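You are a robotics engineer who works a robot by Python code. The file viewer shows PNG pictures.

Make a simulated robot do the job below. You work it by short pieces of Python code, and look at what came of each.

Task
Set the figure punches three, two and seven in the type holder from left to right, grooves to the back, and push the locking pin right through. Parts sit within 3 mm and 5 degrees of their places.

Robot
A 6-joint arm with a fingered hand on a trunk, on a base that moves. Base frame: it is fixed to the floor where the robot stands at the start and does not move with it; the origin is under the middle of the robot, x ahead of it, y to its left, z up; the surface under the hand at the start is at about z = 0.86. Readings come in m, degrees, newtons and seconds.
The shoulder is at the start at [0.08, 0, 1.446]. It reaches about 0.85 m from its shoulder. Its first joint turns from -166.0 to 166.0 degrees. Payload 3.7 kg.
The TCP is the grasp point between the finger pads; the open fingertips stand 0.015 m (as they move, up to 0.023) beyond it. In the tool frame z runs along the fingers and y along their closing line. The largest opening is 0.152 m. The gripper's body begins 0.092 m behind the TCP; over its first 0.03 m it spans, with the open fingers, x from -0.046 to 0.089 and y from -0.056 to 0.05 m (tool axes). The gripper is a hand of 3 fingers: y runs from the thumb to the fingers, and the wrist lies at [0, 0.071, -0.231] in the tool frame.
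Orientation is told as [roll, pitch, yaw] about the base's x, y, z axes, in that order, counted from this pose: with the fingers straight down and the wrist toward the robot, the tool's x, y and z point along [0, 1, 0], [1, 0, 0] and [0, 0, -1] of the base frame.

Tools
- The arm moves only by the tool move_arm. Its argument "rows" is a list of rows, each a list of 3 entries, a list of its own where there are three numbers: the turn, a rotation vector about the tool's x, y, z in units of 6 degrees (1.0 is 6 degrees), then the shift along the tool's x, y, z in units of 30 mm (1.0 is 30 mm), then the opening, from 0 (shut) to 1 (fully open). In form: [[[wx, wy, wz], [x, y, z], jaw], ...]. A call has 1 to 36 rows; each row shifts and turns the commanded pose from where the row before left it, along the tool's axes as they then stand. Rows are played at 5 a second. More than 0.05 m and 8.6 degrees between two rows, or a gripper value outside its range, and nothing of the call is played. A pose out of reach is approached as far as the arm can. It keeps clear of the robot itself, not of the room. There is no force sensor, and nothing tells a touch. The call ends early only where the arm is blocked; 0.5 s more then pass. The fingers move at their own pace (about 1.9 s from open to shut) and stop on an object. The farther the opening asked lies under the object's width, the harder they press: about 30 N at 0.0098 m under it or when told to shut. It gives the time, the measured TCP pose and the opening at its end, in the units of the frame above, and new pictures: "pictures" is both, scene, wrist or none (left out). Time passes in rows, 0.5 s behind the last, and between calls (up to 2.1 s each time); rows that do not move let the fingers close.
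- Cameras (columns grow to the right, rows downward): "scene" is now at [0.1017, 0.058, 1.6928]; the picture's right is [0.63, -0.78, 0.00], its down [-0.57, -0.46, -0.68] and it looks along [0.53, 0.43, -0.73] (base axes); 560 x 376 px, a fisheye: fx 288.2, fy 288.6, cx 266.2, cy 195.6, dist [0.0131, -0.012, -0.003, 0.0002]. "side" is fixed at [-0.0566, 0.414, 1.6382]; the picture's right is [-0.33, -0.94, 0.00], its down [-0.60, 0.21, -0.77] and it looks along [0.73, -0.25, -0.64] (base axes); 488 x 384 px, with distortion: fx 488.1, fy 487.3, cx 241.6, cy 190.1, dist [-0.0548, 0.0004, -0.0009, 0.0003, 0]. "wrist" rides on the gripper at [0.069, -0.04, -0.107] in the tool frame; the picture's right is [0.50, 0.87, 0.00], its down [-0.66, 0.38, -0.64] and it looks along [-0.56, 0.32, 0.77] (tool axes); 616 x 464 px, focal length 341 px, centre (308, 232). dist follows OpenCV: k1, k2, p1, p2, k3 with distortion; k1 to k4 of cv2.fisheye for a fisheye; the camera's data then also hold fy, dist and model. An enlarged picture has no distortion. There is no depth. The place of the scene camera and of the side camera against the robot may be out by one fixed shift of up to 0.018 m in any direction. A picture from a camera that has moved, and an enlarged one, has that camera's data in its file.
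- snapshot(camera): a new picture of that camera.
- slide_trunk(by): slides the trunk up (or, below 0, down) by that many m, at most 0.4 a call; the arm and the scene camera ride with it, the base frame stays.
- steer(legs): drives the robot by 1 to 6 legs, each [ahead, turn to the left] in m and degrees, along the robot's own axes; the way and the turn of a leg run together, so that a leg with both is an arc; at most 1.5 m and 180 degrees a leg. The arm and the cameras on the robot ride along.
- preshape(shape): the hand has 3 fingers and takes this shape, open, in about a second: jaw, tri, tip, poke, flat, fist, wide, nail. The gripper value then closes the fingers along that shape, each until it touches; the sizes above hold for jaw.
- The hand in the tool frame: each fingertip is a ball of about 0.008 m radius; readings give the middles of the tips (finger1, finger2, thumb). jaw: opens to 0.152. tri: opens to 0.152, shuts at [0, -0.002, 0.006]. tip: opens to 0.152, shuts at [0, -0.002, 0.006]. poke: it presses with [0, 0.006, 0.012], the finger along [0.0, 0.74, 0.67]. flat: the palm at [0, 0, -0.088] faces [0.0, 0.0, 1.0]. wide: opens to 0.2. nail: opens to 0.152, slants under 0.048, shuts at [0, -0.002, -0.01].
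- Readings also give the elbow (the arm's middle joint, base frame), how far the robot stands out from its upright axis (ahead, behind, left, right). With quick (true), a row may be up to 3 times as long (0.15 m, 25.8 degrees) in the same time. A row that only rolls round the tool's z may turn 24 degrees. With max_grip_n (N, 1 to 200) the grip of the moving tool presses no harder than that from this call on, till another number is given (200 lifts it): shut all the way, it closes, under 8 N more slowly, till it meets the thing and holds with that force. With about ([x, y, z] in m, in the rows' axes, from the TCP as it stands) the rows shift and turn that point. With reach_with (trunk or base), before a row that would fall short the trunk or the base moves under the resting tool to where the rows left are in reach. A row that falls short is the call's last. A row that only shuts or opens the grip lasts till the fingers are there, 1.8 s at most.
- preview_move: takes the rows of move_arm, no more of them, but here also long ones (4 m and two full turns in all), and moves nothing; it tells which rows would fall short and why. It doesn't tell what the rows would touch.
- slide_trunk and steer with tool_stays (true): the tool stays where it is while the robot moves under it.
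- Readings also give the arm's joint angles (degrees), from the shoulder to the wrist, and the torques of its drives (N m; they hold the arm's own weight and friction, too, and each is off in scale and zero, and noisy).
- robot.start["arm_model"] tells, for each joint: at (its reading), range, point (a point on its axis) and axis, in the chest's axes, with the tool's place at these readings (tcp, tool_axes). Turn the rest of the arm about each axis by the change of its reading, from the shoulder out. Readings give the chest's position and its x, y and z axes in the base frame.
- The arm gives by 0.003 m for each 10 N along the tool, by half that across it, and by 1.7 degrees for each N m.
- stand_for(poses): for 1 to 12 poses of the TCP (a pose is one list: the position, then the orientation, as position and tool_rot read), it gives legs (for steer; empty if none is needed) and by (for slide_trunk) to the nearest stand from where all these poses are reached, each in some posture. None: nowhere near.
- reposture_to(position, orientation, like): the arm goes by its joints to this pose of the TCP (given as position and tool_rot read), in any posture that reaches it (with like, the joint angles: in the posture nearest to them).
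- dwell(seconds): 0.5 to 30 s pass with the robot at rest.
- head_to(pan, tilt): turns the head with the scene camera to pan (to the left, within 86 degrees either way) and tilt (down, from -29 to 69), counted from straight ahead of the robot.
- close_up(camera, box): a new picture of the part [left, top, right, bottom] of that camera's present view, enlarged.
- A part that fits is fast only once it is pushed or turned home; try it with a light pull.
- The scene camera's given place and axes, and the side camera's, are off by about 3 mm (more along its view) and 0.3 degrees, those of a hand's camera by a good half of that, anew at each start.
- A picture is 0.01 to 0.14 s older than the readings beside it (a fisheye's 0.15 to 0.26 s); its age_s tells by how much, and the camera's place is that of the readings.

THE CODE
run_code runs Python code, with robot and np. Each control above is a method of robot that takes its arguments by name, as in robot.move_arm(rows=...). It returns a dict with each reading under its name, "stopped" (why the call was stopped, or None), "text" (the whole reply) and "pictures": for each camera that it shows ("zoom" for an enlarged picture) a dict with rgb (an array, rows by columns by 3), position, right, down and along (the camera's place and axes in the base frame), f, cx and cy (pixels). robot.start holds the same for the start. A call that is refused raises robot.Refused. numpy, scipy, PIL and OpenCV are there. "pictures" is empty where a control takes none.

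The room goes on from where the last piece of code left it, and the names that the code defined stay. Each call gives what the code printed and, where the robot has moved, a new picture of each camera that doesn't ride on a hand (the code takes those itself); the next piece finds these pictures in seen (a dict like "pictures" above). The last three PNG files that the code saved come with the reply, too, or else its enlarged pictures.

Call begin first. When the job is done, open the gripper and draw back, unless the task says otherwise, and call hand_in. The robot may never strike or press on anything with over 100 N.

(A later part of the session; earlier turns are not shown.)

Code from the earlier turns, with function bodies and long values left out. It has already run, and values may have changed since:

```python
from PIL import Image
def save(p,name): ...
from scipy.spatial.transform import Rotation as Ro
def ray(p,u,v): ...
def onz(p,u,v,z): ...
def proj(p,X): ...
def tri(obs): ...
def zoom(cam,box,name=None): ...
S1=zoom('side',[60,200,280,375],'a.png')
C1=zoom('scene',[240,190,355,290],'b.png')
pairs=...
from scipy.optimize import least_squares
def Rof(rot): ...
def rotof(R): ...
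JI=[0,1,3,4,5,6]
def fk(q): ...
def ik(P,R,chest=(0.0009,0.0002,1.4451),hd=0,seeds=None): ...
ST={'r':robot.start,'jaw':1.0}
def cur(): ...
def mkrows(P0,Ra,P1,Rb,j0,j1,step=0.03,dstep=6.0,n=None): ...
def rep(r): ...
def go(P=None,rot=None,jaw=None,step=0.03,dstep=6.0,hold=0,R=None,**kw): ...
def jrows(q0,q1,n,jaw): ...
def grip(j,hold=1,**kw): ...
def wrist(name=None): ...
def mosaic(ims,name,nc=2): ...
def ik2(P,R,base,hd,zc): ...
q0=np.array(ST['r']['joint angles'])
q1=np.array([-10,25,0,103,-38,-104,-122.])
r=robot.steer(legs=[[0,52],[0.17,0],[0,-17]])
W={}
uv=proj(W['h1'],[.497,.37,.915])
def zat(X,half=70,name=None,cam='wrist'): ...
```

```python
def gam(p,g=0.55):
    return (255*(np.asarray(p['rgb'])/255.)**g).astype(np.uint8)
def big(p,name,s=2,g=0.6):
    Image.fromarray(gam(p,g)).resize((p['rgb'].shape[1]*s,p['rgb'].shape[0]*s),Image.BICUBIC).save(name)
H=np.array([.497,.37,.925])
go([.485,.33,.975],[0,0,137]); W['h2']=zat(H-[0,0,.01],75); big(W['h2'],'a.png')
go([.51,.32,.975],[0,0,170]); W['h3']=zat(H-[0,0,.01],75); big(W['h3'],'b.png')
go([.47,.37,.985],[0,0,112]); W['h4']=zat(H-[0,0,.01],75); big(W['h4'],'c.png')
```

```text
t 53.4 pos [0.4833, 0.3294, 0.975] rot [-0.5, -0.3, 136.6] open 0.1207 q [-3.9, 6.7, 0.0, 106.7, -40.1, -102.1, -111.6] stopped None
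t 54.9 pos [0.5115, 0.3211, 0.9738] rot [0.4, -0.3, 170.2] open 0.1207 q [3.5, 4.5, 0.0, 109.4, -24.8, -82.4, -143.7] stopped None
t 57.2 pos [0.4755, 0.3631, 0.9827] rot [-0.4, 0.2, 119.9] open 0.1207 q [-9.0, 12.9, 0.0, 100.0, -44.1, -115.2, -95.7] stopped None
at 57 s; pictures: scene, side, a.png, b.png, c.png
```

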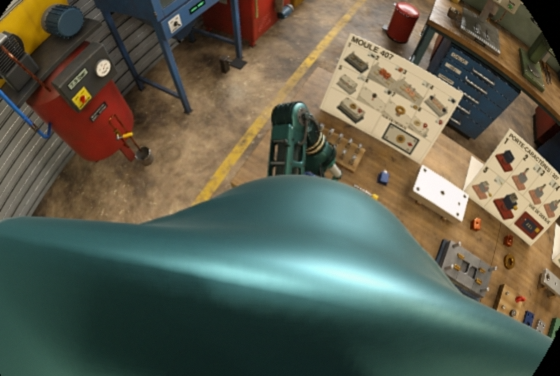

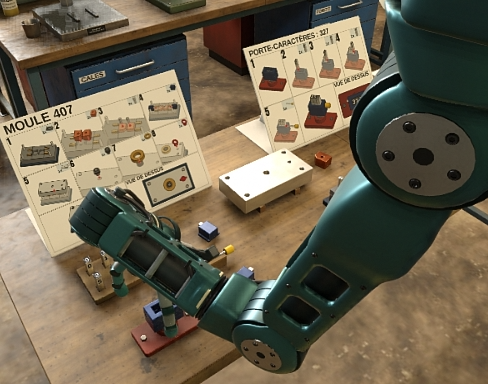

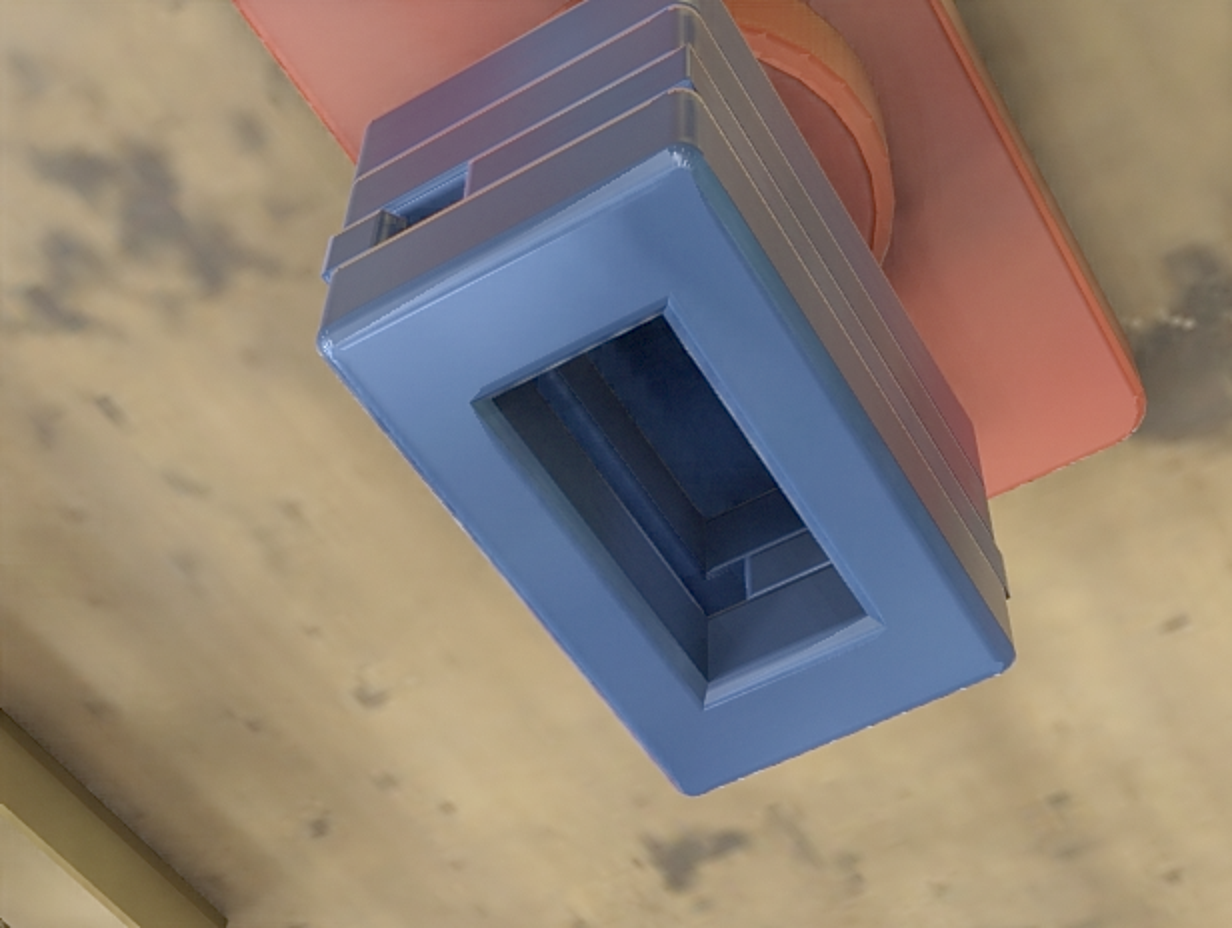

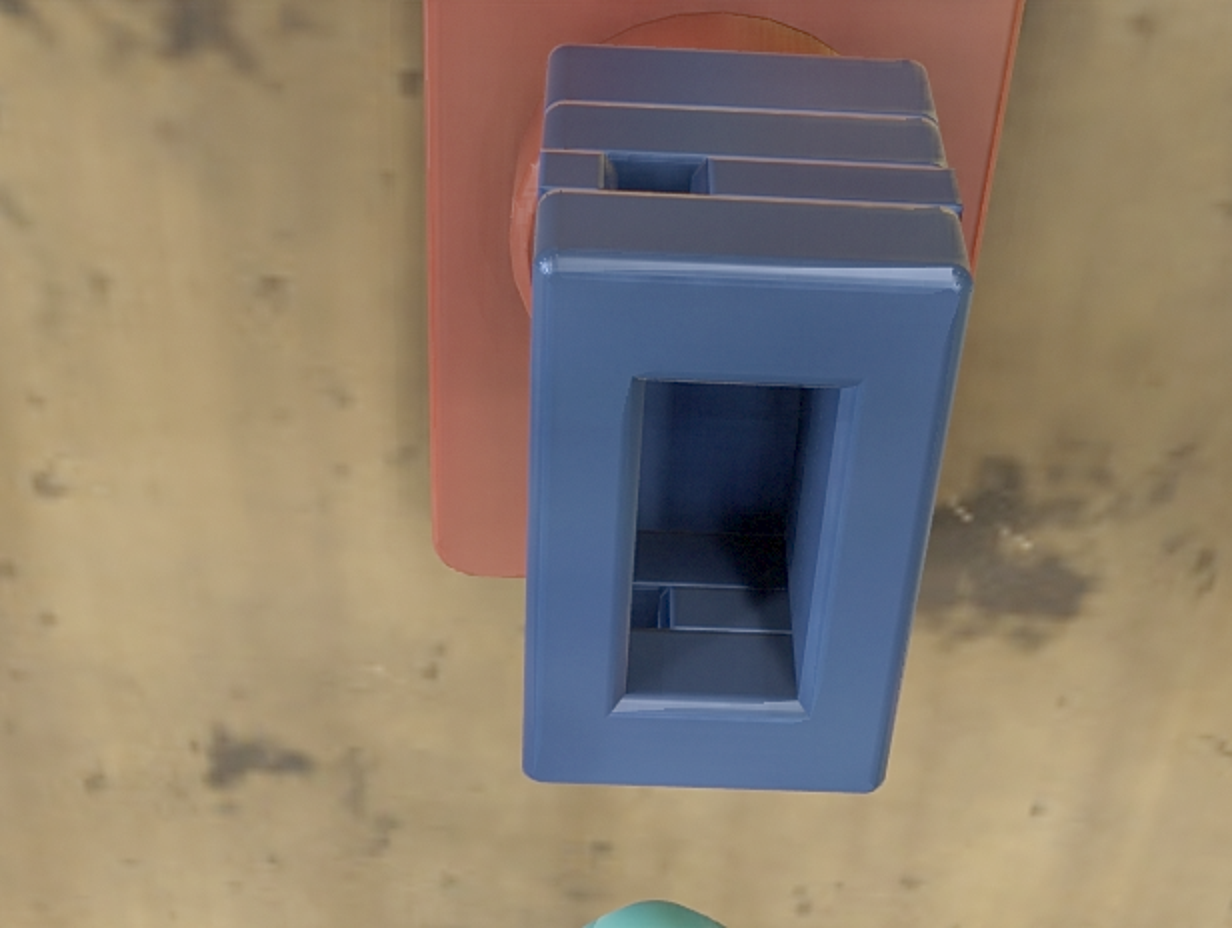

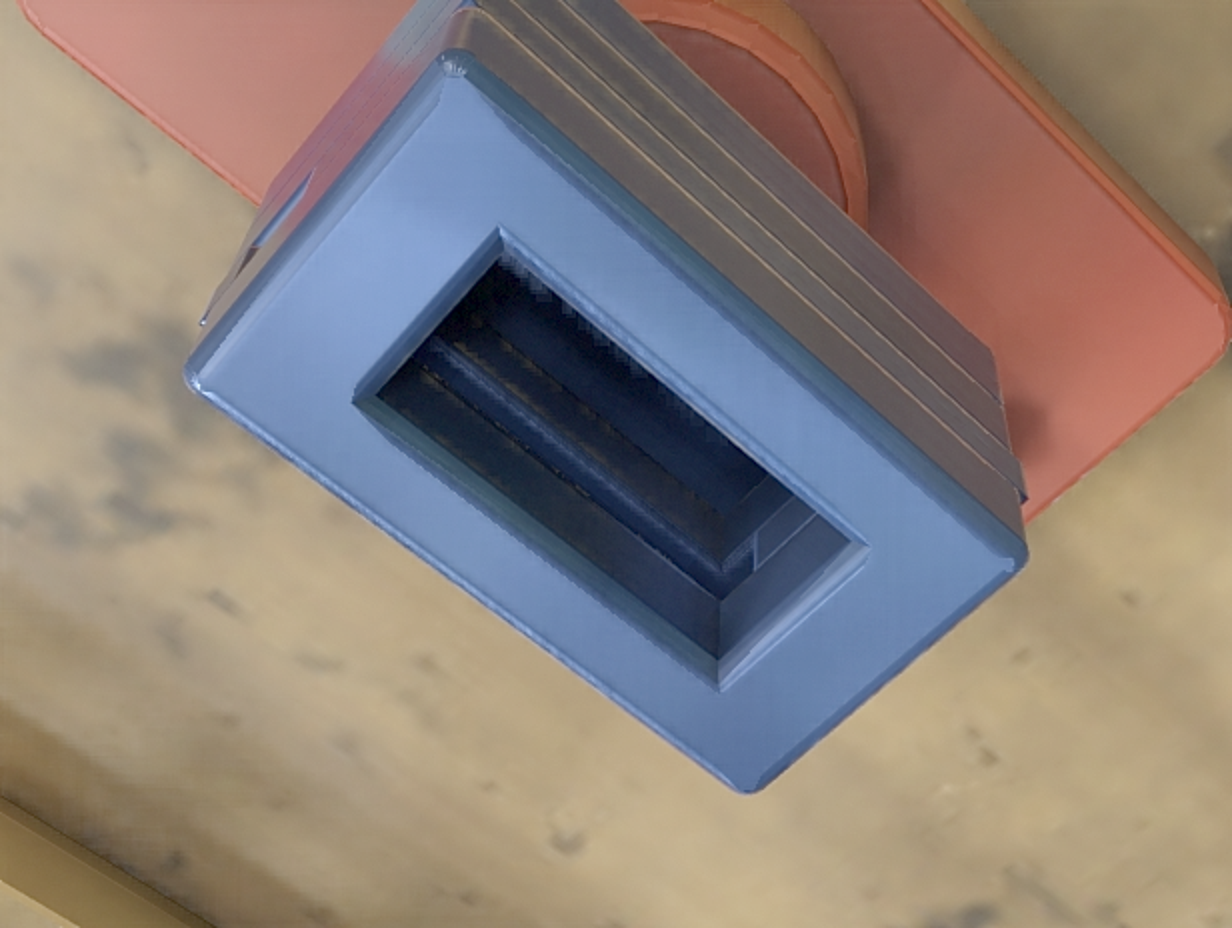

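```python
OB={'h2':[(472,403),(668,298),(886,628),(703,710)],'h3':[(632,376),(861,383),(808,719),(609,714)],'h4':[(352,403),(499,227),(872,546),(719,692)],'h1z':[(454,274),(680,124),(912,588),(706,700)]}
Xs=[]
for i,n in enumerate(['RB','RF','LF','LB']):
    X,e=tri([(W[k],v[i][0]/2,v[i][1]/2) for k,v in OB.items()]);Xs.append(X);print(n,X,np.round(e,1).tolist())
Xs=np.array(Xs);print(Xs.mean(0),[np.linalg.norm(Xs[i]-Xs[(i+1)%4]) for i in range(4)])
d=Xs[2]+Xs[3]-Xs[0]-Xs[1];print(np.degrees(np.arctan2(d[1],d[0]))-90)
for k in OB: print(k,W[k]['f'],W[k]['position'])
# hole corners on the right face
for a,b in [((470,160),(708,157)),((467,197),(711,196)),((383,208),(602,153))]:
    print(tri([(W['h2'],a[0]/2,a[1]/2),(W['h3'],b[0]/2,b[1]/2)]))
# floor corner LB, hole inside
print(tri([(W['h2'],706/2,520/2),(W['h4'],724/2,519/2)]))
print(tri([(W['h2'],748/2,598/2),(W['h3'],670/2,628/2),(W['h4'],757/2,569/2)]))
print(tri([(W['h2'],748/2,556/2),(W['h3'],670/2,588/2),(W['h4'],755/2,535/2)]))
```

```text
RB [0.5038 0.3448 0.9366] [[-6.3, -1.7], [3.1, 2.2], [3.9, -2.2], [-1.6, 2.9]]
RF [0.4854 0.3385 0.9369] [[-5.0, -2.2], [4.1, 1.2], [2.6, -2.1], [-2.3, 5.6]]
LF [0.4743 0.3768 0.937 ] [[-4.2, -1.3], [3.1, 0.9], [2.3, -1.9], [-1.7, 3.5]]
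LB [0.4926 0.3829 0.9372] [[-4.6, -0.8], [2.3, 2.0], [3.0, -3.5], [-2.0, 2.8]]
[0.489  0.3608 0.9369] [np.float64(0.019471598148569406), np.float64(0.03992440353515103), np.float64(0.019326138481664364), np.float64(0.03965634997681803)]
16.325887560057893
h2 1054.4 [0.4641 0.2518 1.0811]
h3 1054.4 [0.5396 0.2466 1.0808]
h4 1049.9 [0.4351 0.2934 1.0893]
h1z 1128.9 [0.4771 0.2936 1.1085]
(array([0.5012, 0.3339, 0.9161]), [array([-0.2519, -1.1612]), array([-0.3615,  1.1936])])
(array([0.501 , 0.3341, 0.9224]), [array([-0.2341, -1.077 ]), array([-0.3273,  1.113 ])])
(array([0.5101, 0.3369, 0.9158]), [array([-0.2116, -0.8997]), array([-0.2658,  0.967 ])])
(array([0.4907, 0.3791, 0.9148]), [array([-2.156 ,  2.6794]), array([ 1.4271, -3.3569])])
(array([0.4874, 0.3802, 0.9255]), [array([-4.2303, -0.281 ]), array([1.1901, 1.2016]), array([ 2.7434, -1.0478])])
(array([0.4874, 0.38  , 0.9197]), [array([-5.136 ,  0.6569]), array([1.4239, 1.0008]), array([ 3.3796, -1.9081])])
at 57 s; pictures: none, as the robot has not moved
```

```python
go([.52,.36,1.01],[0,0,167])
ch=ST['r']['chest position']
for zc in (1.47,1.42,1.38,1.34):
  for yaw in (167,227):
    print(zc,yaw,[ik2(P,Rof([0,0,yaw]),(.1055,.1318),33.8,zc) for P in ([.489,.361,.95],[.489,.361,1.01],[.69,.41,.91],[.69,.41,0.97],[.625,.19,.885])])
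```

```text
t 59.3 pos [0.5204, 0.3597, 1.0096] rot [0.0, 0.0, 167.2] open 0.1207 q [-1.5, 11.1, 0.0, 108.9, -28.6, -90.6, -139.8] stopped None
1.47 167 [[-5.0, 4.0, 104.0, -31.0, -82.0, -131.0], [-5.0, 7.0, 114.0, -30.0, -93.0, -137.0], None, [5.0, 42.0, 48.0, -29.0, -61.0, -130.0], [29.0, 15.0, 75.0, -14.0, -52.0, -158.0]]
1.47 227 [[7.0, 1.0, 108.0, 14.0, -71.0, 159.0], [7.0, 4.0, 118.0, 13.0, -84.0, 162.0], [13.0, 44.0, 28.0, 26.0, -39.0, 138.0], [13.0, 39.0, 53.0, 20.0, -57.0, 149.0], [39.0, 19.0, 69.0, 34.0, -65.0, 119.0]]
1.42 167 [[-5.0, 6.0, 112.0, -30.0, -91.0, -136.0], [-5.0, 11.0, 121.0, -31.0, -102.0, -143.0], [5.0, 42.0, 45.0, -30.0, -59.0, -129.0], [5.0, 41.0, 60.0, -27.0, -71.0, -136.0], [29.0, 15.0, 86.0, -12.0, -63.0, -161.0]]
1.42 227 [[7.0, 3.0, 116.0, 13.0, -82.0, 162.0], [7.0, 8.0, 125.0, 13.0, -95.0, 165.0], [13.0, 39.0, 51.0, 20.0, -54.0, 148.0], [13.0, 39.0, 64.0, 18.0, -67.0, 153.0], [39.0, 19.0, 81.0, 32.0, -75.0, 126.0]]
1.38 167 [[-5.0, 9.0, 118.0, -31.0, -99.0, -141.0], [-5.0, 16.0, 125.0, -33.0, -110.0, -148.0], [5.0, 41.0, 56.0, -28.0, -67.0, -134.0], [5.0, 42.0, 67.0, -26.0, -78.0, -140.0], [29.0, 16.0, 94.0, -12.0, -71.0, -163.0]]
1.38 227 [[7.0, 6.0, 122.0, 13.0, -90.0, 164.0], [7.0, 13.0, 129.0, 14.0, -104.0, 167.0], [13.0, 38.0, 60.0, 18.0, -63.0, 151.0], [13.0, 40.0, 71.0, 17.0, -74.0, 155.0], [39.0, 19.0, 88.0, 31.0, -82.0, 130.0]]
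1.34 167 [[-5.0, 13.0, 123.0, -32.0, -106.0, -145.0], None, [5.0, 41.0, 64.0, -27.0, -75.0, -138.0], [5.0, 44.0, 71.0, -26.0, -84.0, -143.0], [29.0, 18.0, 100.0, -11.0, -79.0, -164.0]]
1.34 227 [[7.0, 11.0, 127.0, 13.0, -99.0, 166.0], [7.0, 19.0, 132.0, 14.0, -112.0, 169.0], [13.0, 39.0, 68.0, 17.0, -71.0, 154.0], [13.0, 42.0, 75.0, 16.0, -81.0, 157.0], [39.0, 21.0, 95.0, 31.0, -89.0, 134.0]]
at 59 s; pictures: scene, side
```

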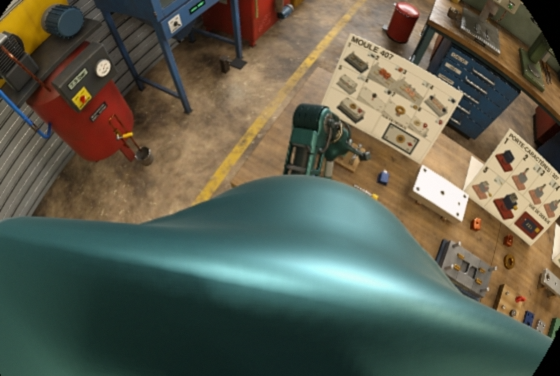

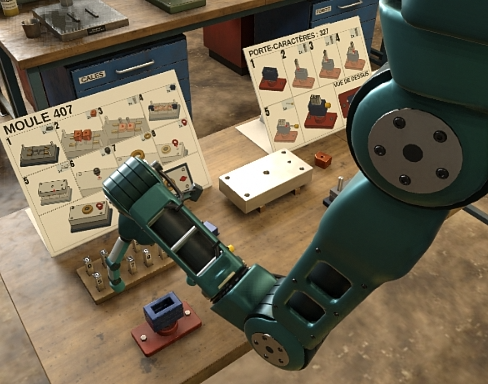

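```python
rep(robot.slide_trunk(by=-0.055,tool_stays=True))
TH=16.3
Lr=Ro.from_euler('z',TH,degrees=True).as_matrix()   # local: a=back, b=left, z
L0=np.array([.489,.3608,0])
def loc(X): return (np.array(X)-L0)@Lr
def wor(x): return np.array(x)@Lr.T+L0
sh=np.array([.489-.4969,.3608-.3707,.9369-.927])
Sf=robot.start['pictures']['side']
print('card bottom',[loc(onz(Sf,u,v,.852)+sh) for u,v in [(51,257),(211,185)]])
for n,(a,b) in pairs.items():
    X,e=tri([(S1,*a),(C1,*b)]); print(n,loc(X+sh))
go(wor([.16,-.03,.99]),[0,0,167],jaw=0.8)
W['r1']=wrist('a.png')
W['r1z']=zat(wor([.19,-.015,.90]),90); big(W['r1z'],'b.png',g=0.8)
```

```text
t 60.7 pos [0.5204, 0.36, 1.0094] rot [0.0, 0.0, 167.1] open 0.1207 q [-1.6, 15.2, 0.0, 115.7, -29.2, -100.2, -145.0] stopped None
card bottom [array([0.306 , 0.113 , 0.8619]), array([ 0.3119, -0.3024,  0.8619])]
holder [0.     0.     0.9369]
bolt1 [-0.0003  0.0467  0.8756]
bolt2 [ 0.0007 -0.0478  0.8761]
p3 [ 0.2067 -0.0447  0.9126]
p2 [ 0.2052 -0.0084  0.9143]
p7 [ 0.1571 -0.0083  0.9116]
p0 [0.2058 0.0644 0.9129]
p9 [ 0.1564 -0.0806  0.9134]
knob [ 0.0839 -0.2004  0.8858]
tip [ 0.0834 -0.1246  0.8844]
t 62.2 pos [0.6509, 0.3758, 0.9915] rot [0.1, -0.2, 167.1] open 0.1207 q [6.1, 32.2, 0.0, 82.2, -24.9, -82.8, -143.3] stopped None
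at 62 s; pictures: scene, side, a.png, b.png
```

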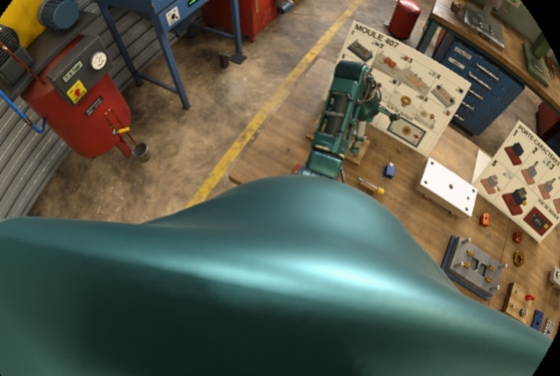

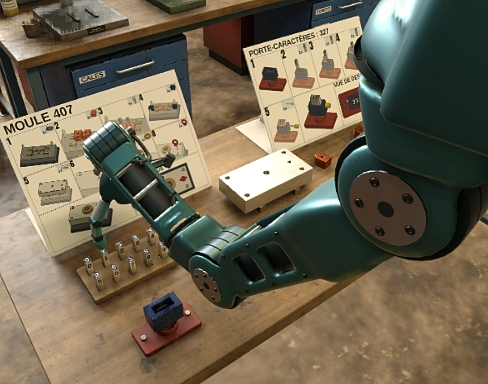

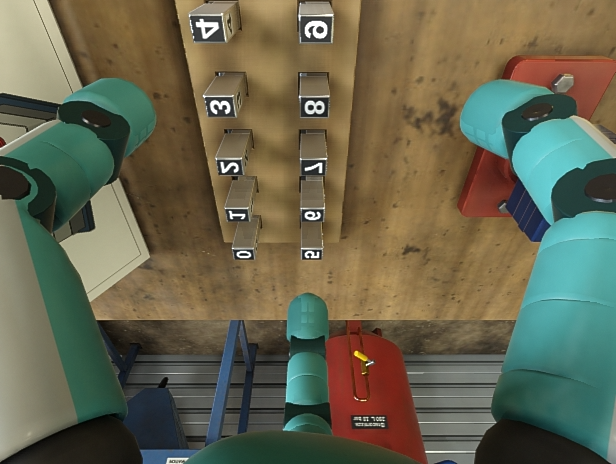

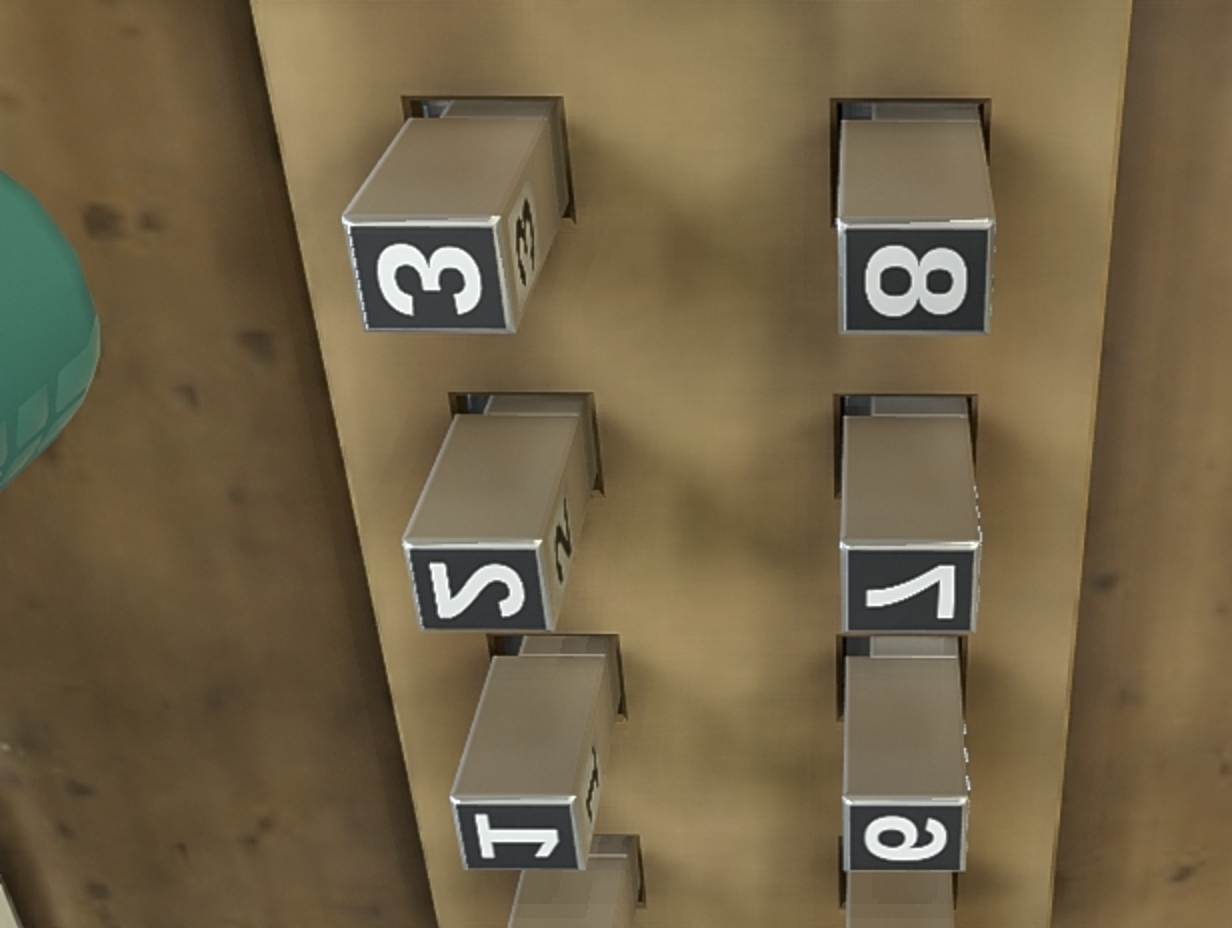

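```python
go(wor([.205,.005,.965]),[0,0,167])
W['r2']=zat(wor([.185,-.02,.905]),100); big(W['r2'],'a.png',g=0.8)
go(wor([.12,-.14,.98]),[0,0,167])
W['p1']=zat(wor([.084,-.165,.885]),90); big(W['p1'],'b.png',g=0.8)
go(wor([.06,-.16,.96]),[0,0,130])
W['p2']=zat(wor([.084,-.165,.885]),90); big(W['p2'],'c.png',g=0.8)
```

```text
t 63.4 pos [0.684, 0.4238, 0.964] rot [0.0, 0.0, 167.2] open 0.1207 q [3.1, 41.7, 0.0, 58.1, -28.0, -70.8, -134.0] stopped None
t 65.1 pos [0.6423, 0.2606, 0.9798] rot [-0.4, 0.1, 166.7] open 0.1207 q [19.8, 23.3, 0.0, 95.2, -17.2, -81.9, -155.8] stopped None
t 66.8 pos [0.5908, 0.2237, 0.9589] rot [0.0, 0.3, 130.2] open 0.1207 q [18.5, 18.0, 0.0, 99.0, -36.1, -96.2, -125.7] stopped None
at 67 s; pictures: scene, side, a.png, b.png, c.png
```

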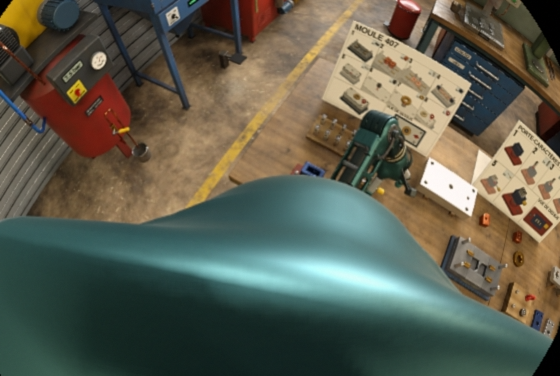

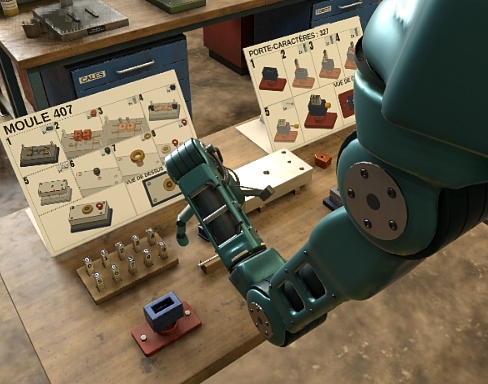

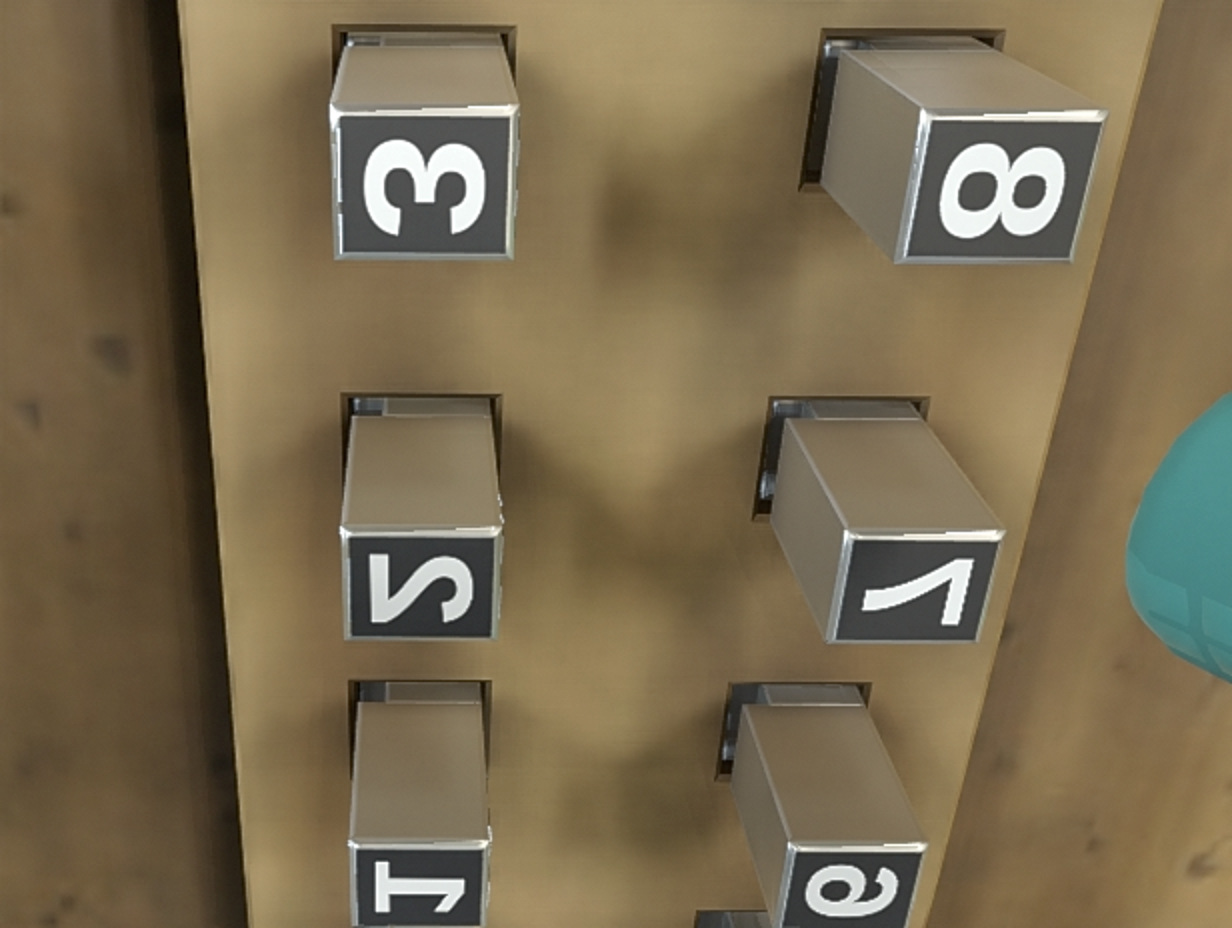

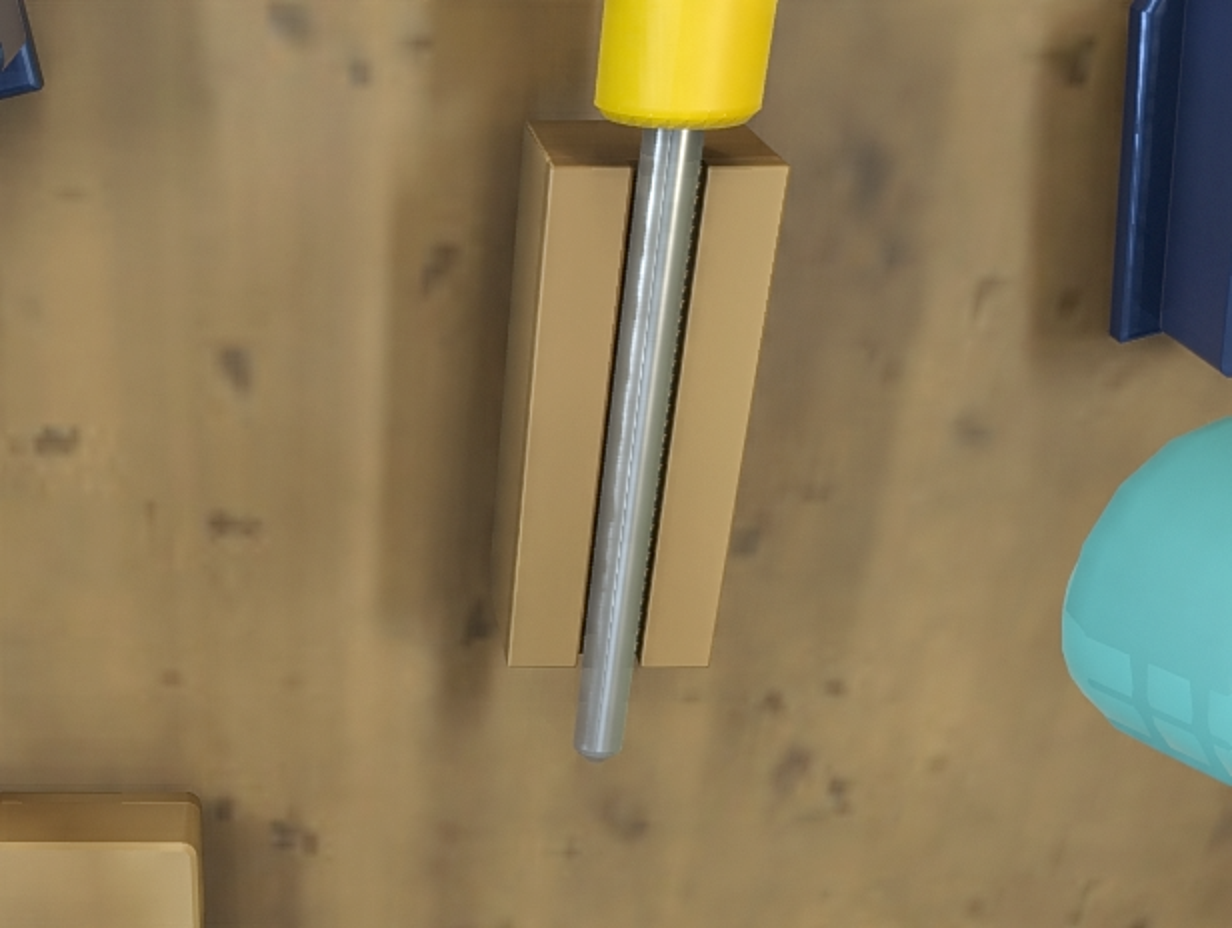

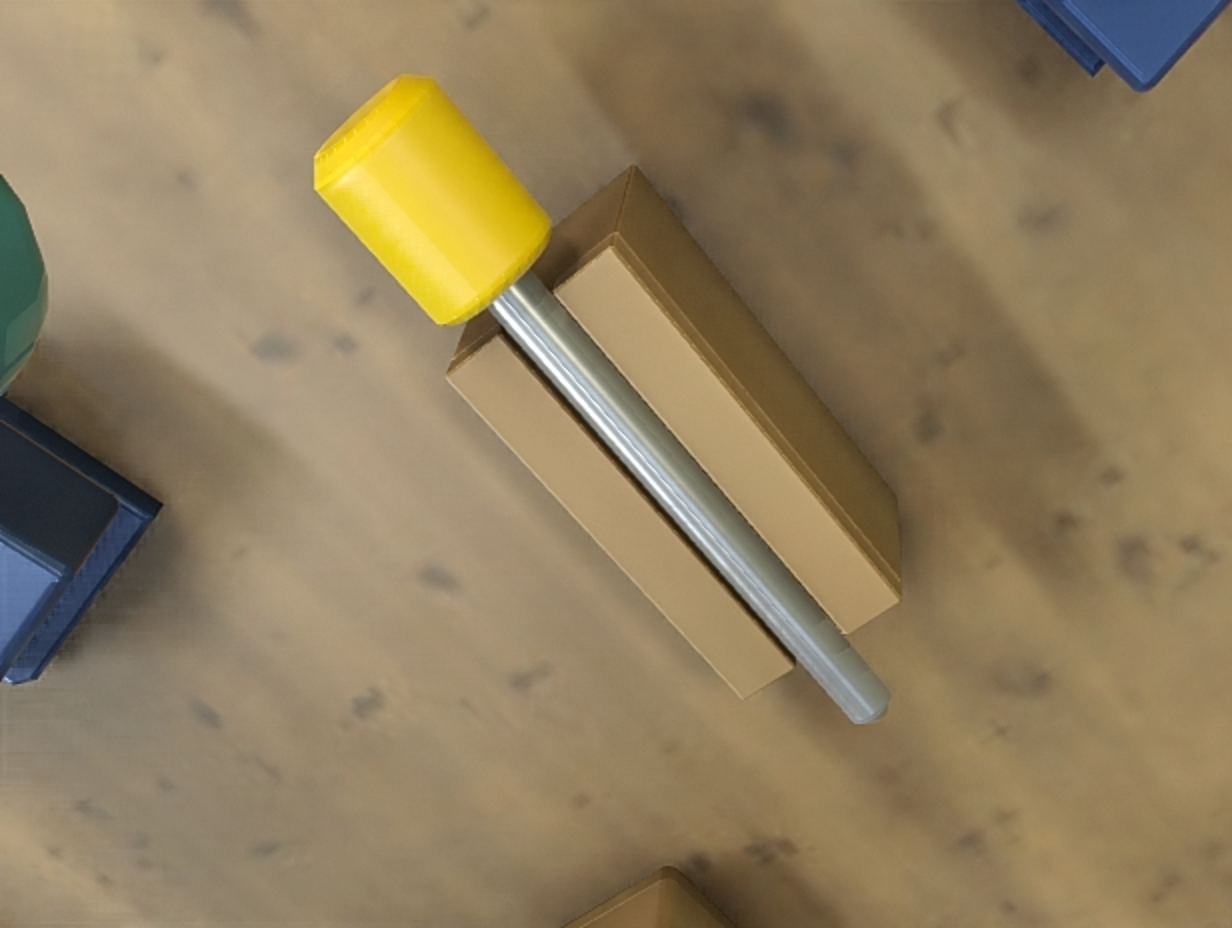

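```python
def T2(*obs):
    X,e=tri([(W[k],u/2,v/2) for k,u,v in obs]); return loc(X),np.round(e,1).tolist()
tops={'3':([(342,219),(499,219),(514,332),(362,331)],[(330,107),(519,108),(514,260),(335,259)]),
      '2':([(402,542),(540,543),(553,630),(420,630)],[(340,529),(503,529),(498,640),(344,640)]),
      '7':([(840,542),(981,544),(976,632),(842,631)],[(845,531),(1005,532),(978,643),(828,642)])}
PT={}
for k,(a,b) in tops.items():
    X=np.array([T2(('r1z',*p),('r2',*q))[0] for p,q in zip(a,b)]); PT[k]=X.mean(0)
    print(k,X.mean(0),[round(np.linalg.norm(X[i]-X[(i+1)%4])*1000,1) for i in range(4)],T2(('r1z',*a[0]),('r2',*b[0]))[1])
print('rack hole',T2(('r1z',449,393),('r2',341,393)),T2(('r1z',594,393),('r2',502,394)))
print('groove top',T2(('r1z',455,414),('r2',351,416)),T2(('r1z',488,414),('r2',387,416)))
print('block',T2(('p1',551,165),('p2',446,375)),T2(('p1',788,166),('p2',616,234)),T2(('p1',508,666),('p2',744,699)),T2(('p1',710,666),('p2',901,600)))
print('block bottom',T2(('p1',749,121),('p2',634,165)))
print('tip',T2(('p1',597,752),('p2',873,712)))
```

```text
3 [ 0.205  -0.0451  0.9188] [np.float64(15.6), np.float64(11.4), np.float64(15.6), np.float64(11.3)] [[-1.5, -1.9], [1.7, 2.5]]
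2 [ 0.2047 -0.0097  0.9187] [np.float64(15.8), np.float64(11.9), np.float64(15.7), np.float64(11.7)] [[-1.3, -2.1], [1.4, 2.5]]
7 [ 0.1554 -0.0098  0.9177] [np.float64(15.9), np.float64(11.4), np.float64(15.7), np.float64(11.3)] [[-0.9, -2.2], [0.9, 2.6]]
rack hole (array([ 0.2138, -0.017 ,  0.8822]), [[-1.2, -1.9], [1.3, 2.1]]) (array([ 0.1955, -0.017 ,  0.8815]), [[-1.1, -1.9], [1.2, 2.2]])
groove top (array([ 0.2127, -0.0155,  0.8853]), [[-1.0, -1.6], [1.1, 1.9]]) (array([ 0.2086, -0.0154,  0.8849]), [[-1.1, -1.7], [1.1, 2.0]])
block (array([ 0.0932, -0.1846,  0.8834]), [[-0.0, 4.4], [-2.5, -2.6]]) (array([ 0.0687, -0.1846,  0.8815]), [[-0.2, 2.8], [-1.5, -1.8]]) (array([ 0.0927, -0.132 ,  0.8839]), [[0.2, 2.4], [-1.4, -1.7]]) (array([ 0.0686, -0.1326,  0.8849]), [[0.1, 2.4], [-1.5, -1.8]])
block bottom (array([ 0.0686, -0.1851,  0.8603]), [[-0.2, 4.0], [-2.3, -2.7]])
tip (array([ 0.0807, -0.1212,  0.8844]), [[0.2, 2.2], [-1.3, -1.6]])
at 67 s; pictures: none, as the robot has not moved
```

```python
go(wor([.05,-.08,1.05]),[0,0,167],jaw=0.4)
r=ST['r'];ch=np.array(r['chest position']);Rc=Ro.from_euler('z',33.8,degrees=True).as_matrix()
q0=np.array(r['joint angles']);x=ik2(wor([.05,-.04,1.04]),Rof([0,0,226.3]),ch[:2],33.8,ch[2]);q1=np.zeros(7);q1[JI]=x;print(q0,q1)
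for s in np.linspace(0,1,9):
    p,R,pts=fk(q0+(q1-q0)*s); print(loc(Rc@p+ch),(Rc@R)[:,2])
rows=jrows(q0,q1,48,0.4)
print(max(np.linalg.norm(a[0]) for a in rows)*6,max(np.linalg.norm(a[1]) for a in rows)*.03)
print(robot.preview_move(rows=rows[:36])['text'])
```

```text
t 68.8 pos [0.5619, 0.2983, 1.05] rot [0.4, -0.2, 167.1] open 0.0595 q [10.3, 20.5, 0.0, 118.0, -23.3, -103.5, -156.4] stopped None
[  10.3   20.5    0.   118.   -23.3 -103.5 -156.4] [  15.   19.    0.  119.   18. -100.  161.]
[ 0.0533 -0.081   1.0495] [-0.002  -0.0052 -1.    ]
[ 0.0954 -0.0216  1.0634] [ 0.1614  0.4304 -0.8881]
[0.1445 0.0032 1.1009] [ 0.4402  0.6517 -0.6177]
[ 0.1833 -0.0131  1.139 ] [ 0.734   0.5835 -0.3475]
[ 0.1983 -0.0572  1.1549] [ 0.929   0.2882 -0.2322]
[ 0.1845 -0.102   1.1392] [ 0.9388 -0.0669 -0.3379]
[ 0.1462 -0.1201  1.1004] [ 0.7405 -0.292  -0.6053]
[ 0.0966 -0.0969  1.061 ] [ 0.3917 -0.2665 -0.8807]
[ 0.053  -0.0379  1.0451] [ 0.0159  0.007  -0.9998]
6.587532835063978 0.013040765673722653
every row is in reach
fingertips at the last pose, as now bent (base frame): [[0.69, 0.282, 1.127], [0.646, 0.254, 1.087], [0.664, 0.317, 1.078]]
at 69 s; pictures: scene, side
```

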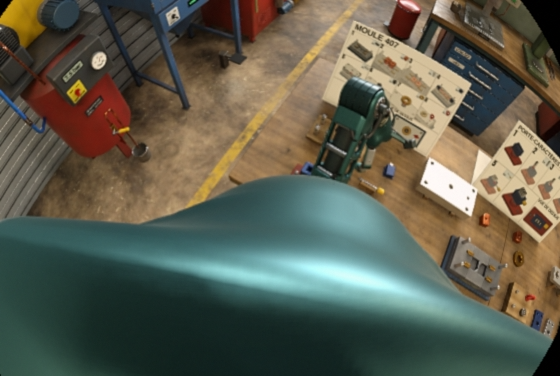

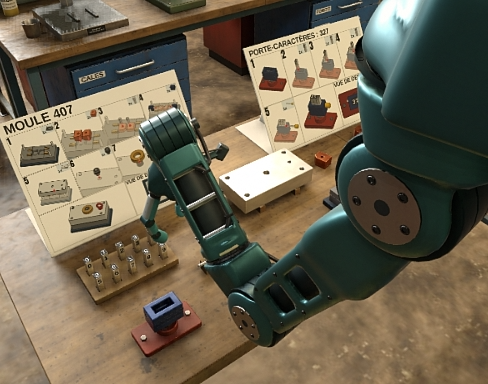

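```python
rep(robot.move_arm(rows=rows[:24])); rep(robot.move_arm(rows=rows[24:]))
PSI=226.3
go(wor([0,0,.975]),[0,0,PSI],jaw=0.6)
W['h5']=zat(wor([0,0,.93]),65); big(W['h5'],'a.png')
go(wor([.205,-.045,.96]),[0,0,PSI],jaw=0.6)
W['r3']=zat(wor([.195,-.04,.905]),95); big(W['r3'],'b.png',g=0.8)
```

```text
t 74.0 pos [0.6939, 0.3594, 1.1556] rot [-0.6, -76.4, 17.7] open 0.0596 q [12.9, 19.6, 0.0, 118.8, -2.5, -102.0, 2.5] stopped None
t 79.2 pos [0.5482, 0.339, 1.0468] rot [0.0, 0.6, -133.5] open 0.0596 q [15.3, 19.2, 0.0, 119.3, 18.2, -100.8, 161.5] stopped None
t 80.5 pos [0.4893, 0.3617, 0.9754] rot [0.2, 0.1, -133.3] open 0.0907 q [7.4, 5.6, 0.0, 120.3, 12.8, -87.7, 163.6] stopped None
t 82.5 pos [0.7005, 0.3743, 0.9593] rot [-0.1, 0.0, -133.7] open 0.0907 q [16.9, 38.2, 0.0, 64.1, 20.1, -67.3, 148.7] stopped None
at 82 s; pictures: scene, side, a.png, b.png
```

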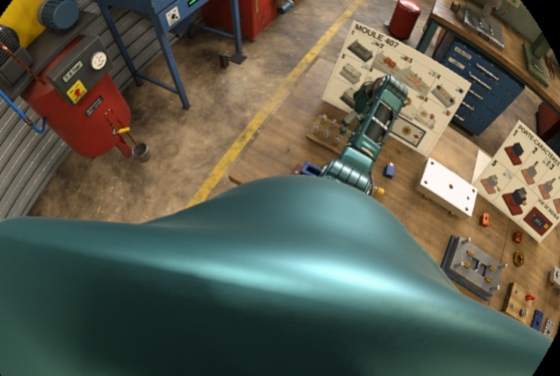

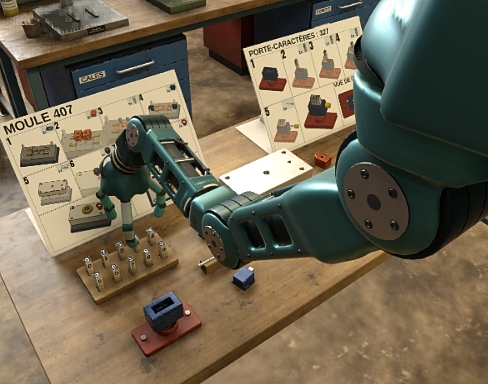

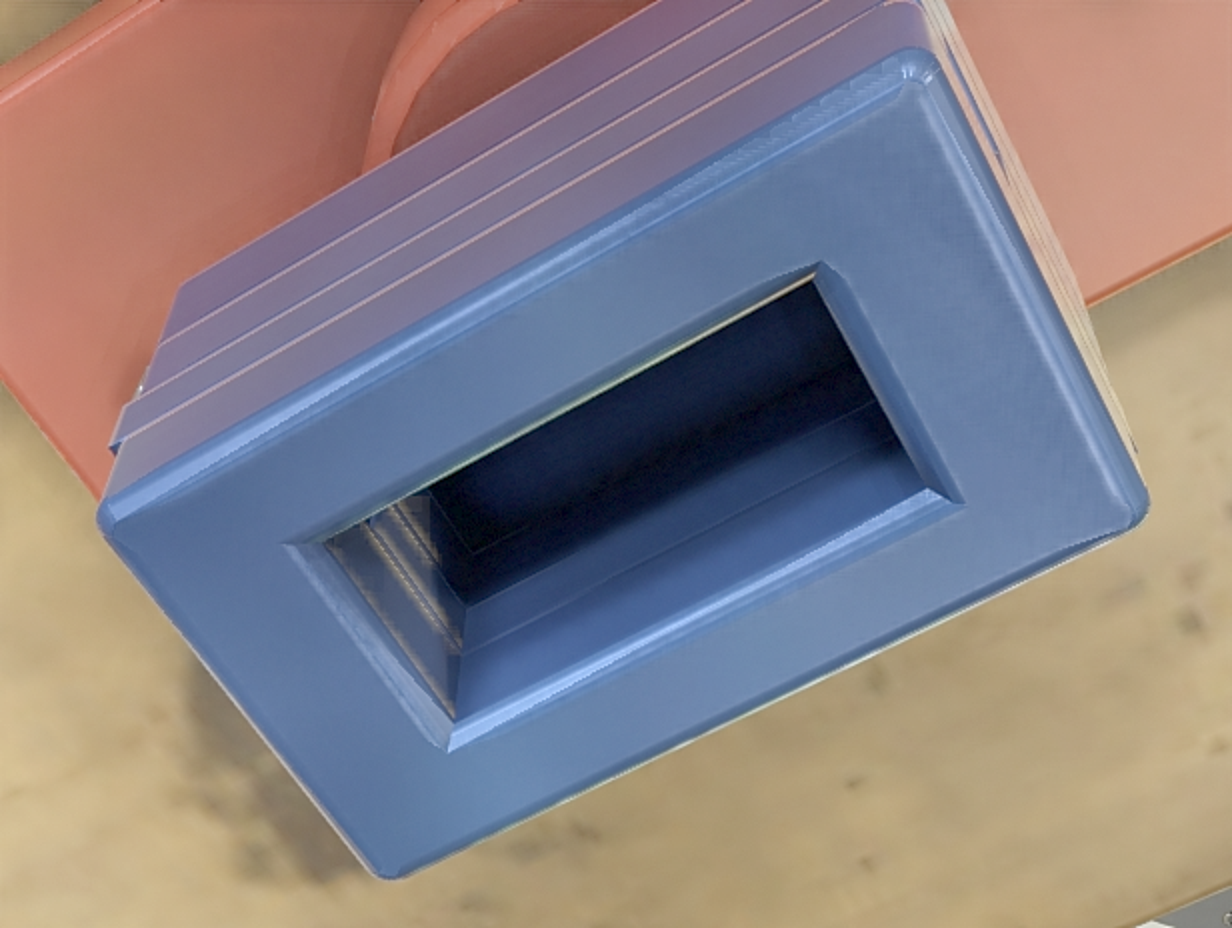

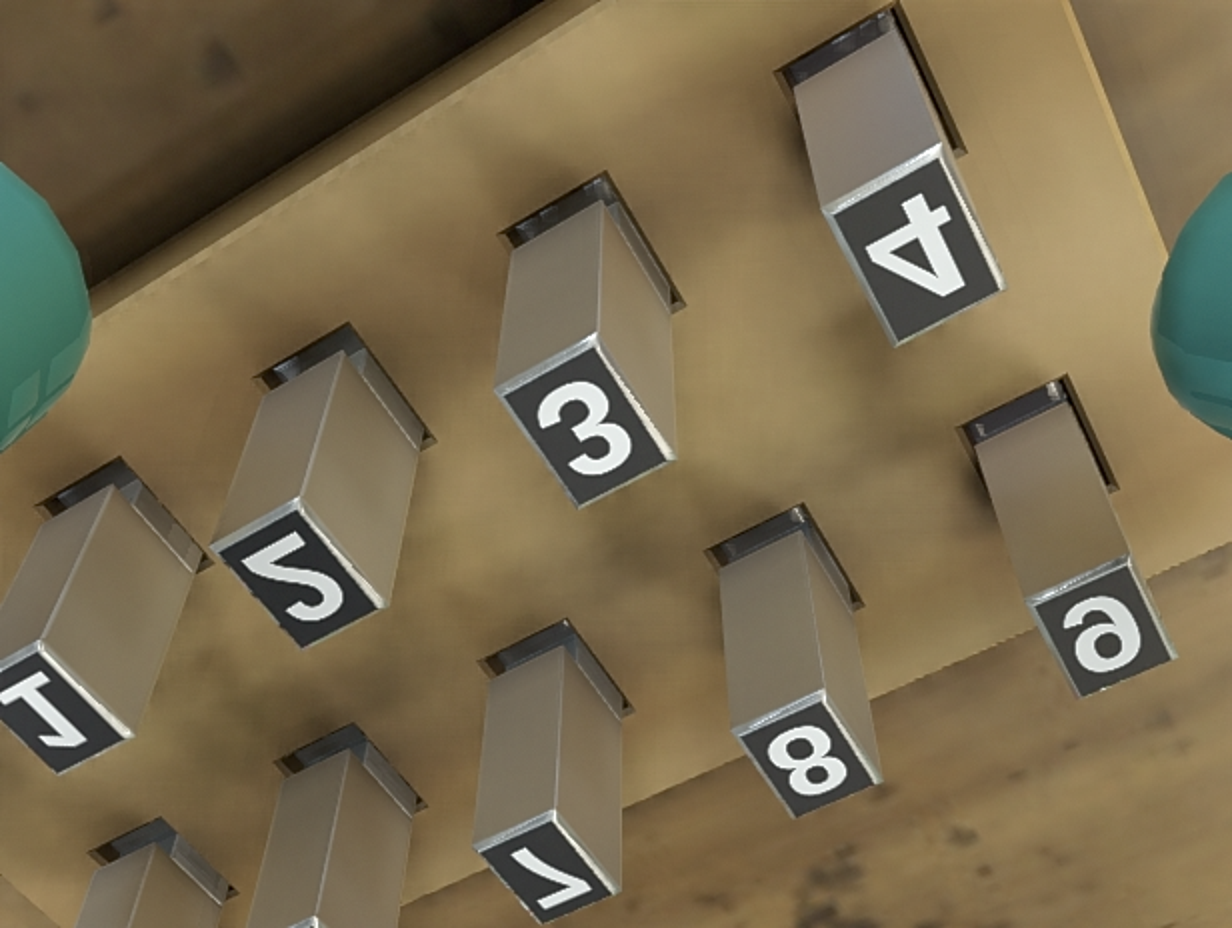

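```python
obs=[]
OB['h5']=[(821,261),(966,504),(448,752),(281,544)]
for k,v in OB.items():
    for i in range(4): obs.append((k,'H%d'%i,*v[i]))
r3={'3':[(596,334),(677,459),(580,508),(495,390)],'2':[(300,498),(388,604),(303,649),(210,546)],'7':[(555,811),(622,891),(543,925),(473,847)]}
for k,(a,b) in tops.items():
    for i in range(4): obs+=[('r1z',k+'_%d'%i,*a[i]),('r2',k+'_%d'%i,*b[i]),('r3',k+'_%d'%i,*r3[k][i])]
obs+=[('r1z','k2a',449,393),('r2','k2a',341,393),('r3','k2a',349,321),('r1z','k2b',594,393),('r2','k2b',502,394),('r3','k2b',438,441),
      ('r1z','k3a',401,96),('r2','k3a',331,24),('r3','k3a',606,170),('r1z','k3b',563,97),('r2','k3b',517,25),('r3','k3b',688,305),
      ('r1z','g2',455,414),('r2','g2',351,416),('r3','g2',343,351),
      ('h2','o0',470,160),('h3','o0',708,157),('h2','o1',467,197),('h3','o1',711,196),('h2','o2',383,208),('h3','o2',602,153),
      ('h2','i0',748,598),('h3','i0',670,628),('h4','i0',757,569),('h2','i1',748,556),('h3','i1',670,588),('h4','i1',755,535),
      ('p1','b0',551,165),('p2','b0',446,375),('p1','b1',788,166),('p2','b1',616,234),('p1','b2',508,666),('p2','b2',744,699),('p1','b3',710,666),('p2','b3',901,600),('p1','b4',749,121),('p2','b4',634,165),('p1','tip',597,752),('p2','tip',873,712)]
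def camR(p): return np.stack([p['right'],p['down'],p['along']],1)
def adj(p,c,n=None):
    q=dict(p);R=camR(p);t=np.array(p['position'])+R@c[:3];R=R@Ro.from_rotvec(c[3:]).as_matrix()
    if n is not None:
        tcp=t+R@np.array([0,-.007,.133]);dR=Ro.from_rotvec(n[3:]).as_matrix()
        t=tcp+dR@(t-tcp)+n[:3];R=dR@R
    q.update(position=t,right=R[:,0],down=R[:,1],along=R[:,2]);return q
def bundle(obs):
    V=sorted({o[0] for o in obs});N=sorted({o[1] for o in obs})
    X0=np.array([tri([(W[k],u/2,v/2) for k,m,u,v in obs if m==n])[0] for n in N])
    def un(x): return x[:6],x[6:6+6*len(V)].reshape(-1,6),x[6+6*len(V):].reshape(-1,3)
    def f(x):
        c,n,X=un(x);P={k:adj(W[k],c,n[i]) for i,k in enumerate(V)}
        e=[(proj(P[k],X[N.index(m)])-np.array([u,v])/2)/0.8 for k,m,u,v in obs]
        return np.r_[np.concatenate(e),c[:3]/.0017,c[3:]/.003,(n[:,:3]/.0004).ravel(),(n[:,3:]/.002).ravel()]
    s=least_squares(f,np.r_[np.zeros(6+6*len(V)),X0.ravel()],x_scale=1e-3)
    c,n,X=un(s.x);print('cost',s.cost,'cam',c[:3]*1000,np.degrees(c[3:]));print(np.c_[n[:,:3]*1000,np.degrees(n[:,3:])].round(2))
    return c,{k:n[i] for i,k in enumerate(V)},{k:loc(X[i]) for i,k in enumerate(N)}
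CC,NN,XX=bundle(obs)
for k,v in XX.items(): print(k,v*1000)
```

```text
cost 33.065880992713915 cam [0.2095 0.8367 0.7939] [-0.0485 -0.0379  0.0533]
[[ 0.2   0.09 -0.04  0.01 -0.   -0.04]
 [ 0.61 -0.32  0.25  0.05 -0.05 -0.02]
 [-0.9   0.27  0.51 -0.01  0.02 -0.02]
 [-0.42 -0.11 -0.41 -0.04  0.06  0.06]
 [ 0.51  0.07 -0.31  0.02 -0.01  0.04]
 [-0.11  0.37 -0.06  0.06  0.01 -0.01]
 [ 0.11 -0.37  0.06 -0.05 -0.01 -0.03]
 [ 0.06 -0.27 -0.3  -0.04 -0.03  0.01]
 [-0.04  0.6   0.3   0.03  0.06 -0.01]
 [-0.02 -0.33  0.   -0.02 -0.01 -0.02]]
2_0 [212.7913 -13.1059 916.7798]
2_1 [197.05   -13.0492 916.255 ]
2_2 [196.8958  -1.4838 916.1978]
2_3 [212.6636  -1.2617 916.2764]
3_0 [213.0295 -48.7409 916.5736]
3_1 [197.2498 -48.9155 916.5395]
3_2 [197.1156 -37.3168 916.3617]
3_3 [212.937  -37.2174 916.6557]
7_0 [163.1727 -13.567  916.7904]
7_1 [147.1669 -13.4242 916.2416]
7_2 [147.1491  -1.9138 916.4462]
7_3 [162.8401  -1.8124 916.5151]
H0 [  9.3396 -19.1829 938.9364]
H1 [ -9.8334 -20.0706 939.197 ]
H2 [ -9.6818  19.3729 939.1767]
H3 [  9.4842  20.1838 939.083 ]
b0 [  93.2069 -183.6263  884.7367]
b1 [  68.9413 -183.5935  882.7569]
b2 [  92.8923 -131.3594  885.2803]
b3 [  68.9588 -131.9098  886.1004]
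b4 [  68.7954 -184.0433  861.7397]
g2 [212.8102 -13.3418 883.3614]
i0 [  3.4304  18.5994 928.1875]
i1 [  3.3247  18.3349 922.4967]
k2a [214.1517 -14.5088 879.1845]
k2b [195.4769 -14.6408 879.0415]
k3a [214.4839 -50.3402 879.3525]
k3b [195.7147 -50.5199 879.2255]
o0 [  3.4851 -30.4347 921.5402]
o1 [  3.3783 -30.2467 927.6142]
o2 [ 12.6037 -30.1212 921.207 ]
tip [  80.9841 -120.6024  885.7325]
at 82 s; pictures: none, as the robot has not moved
```

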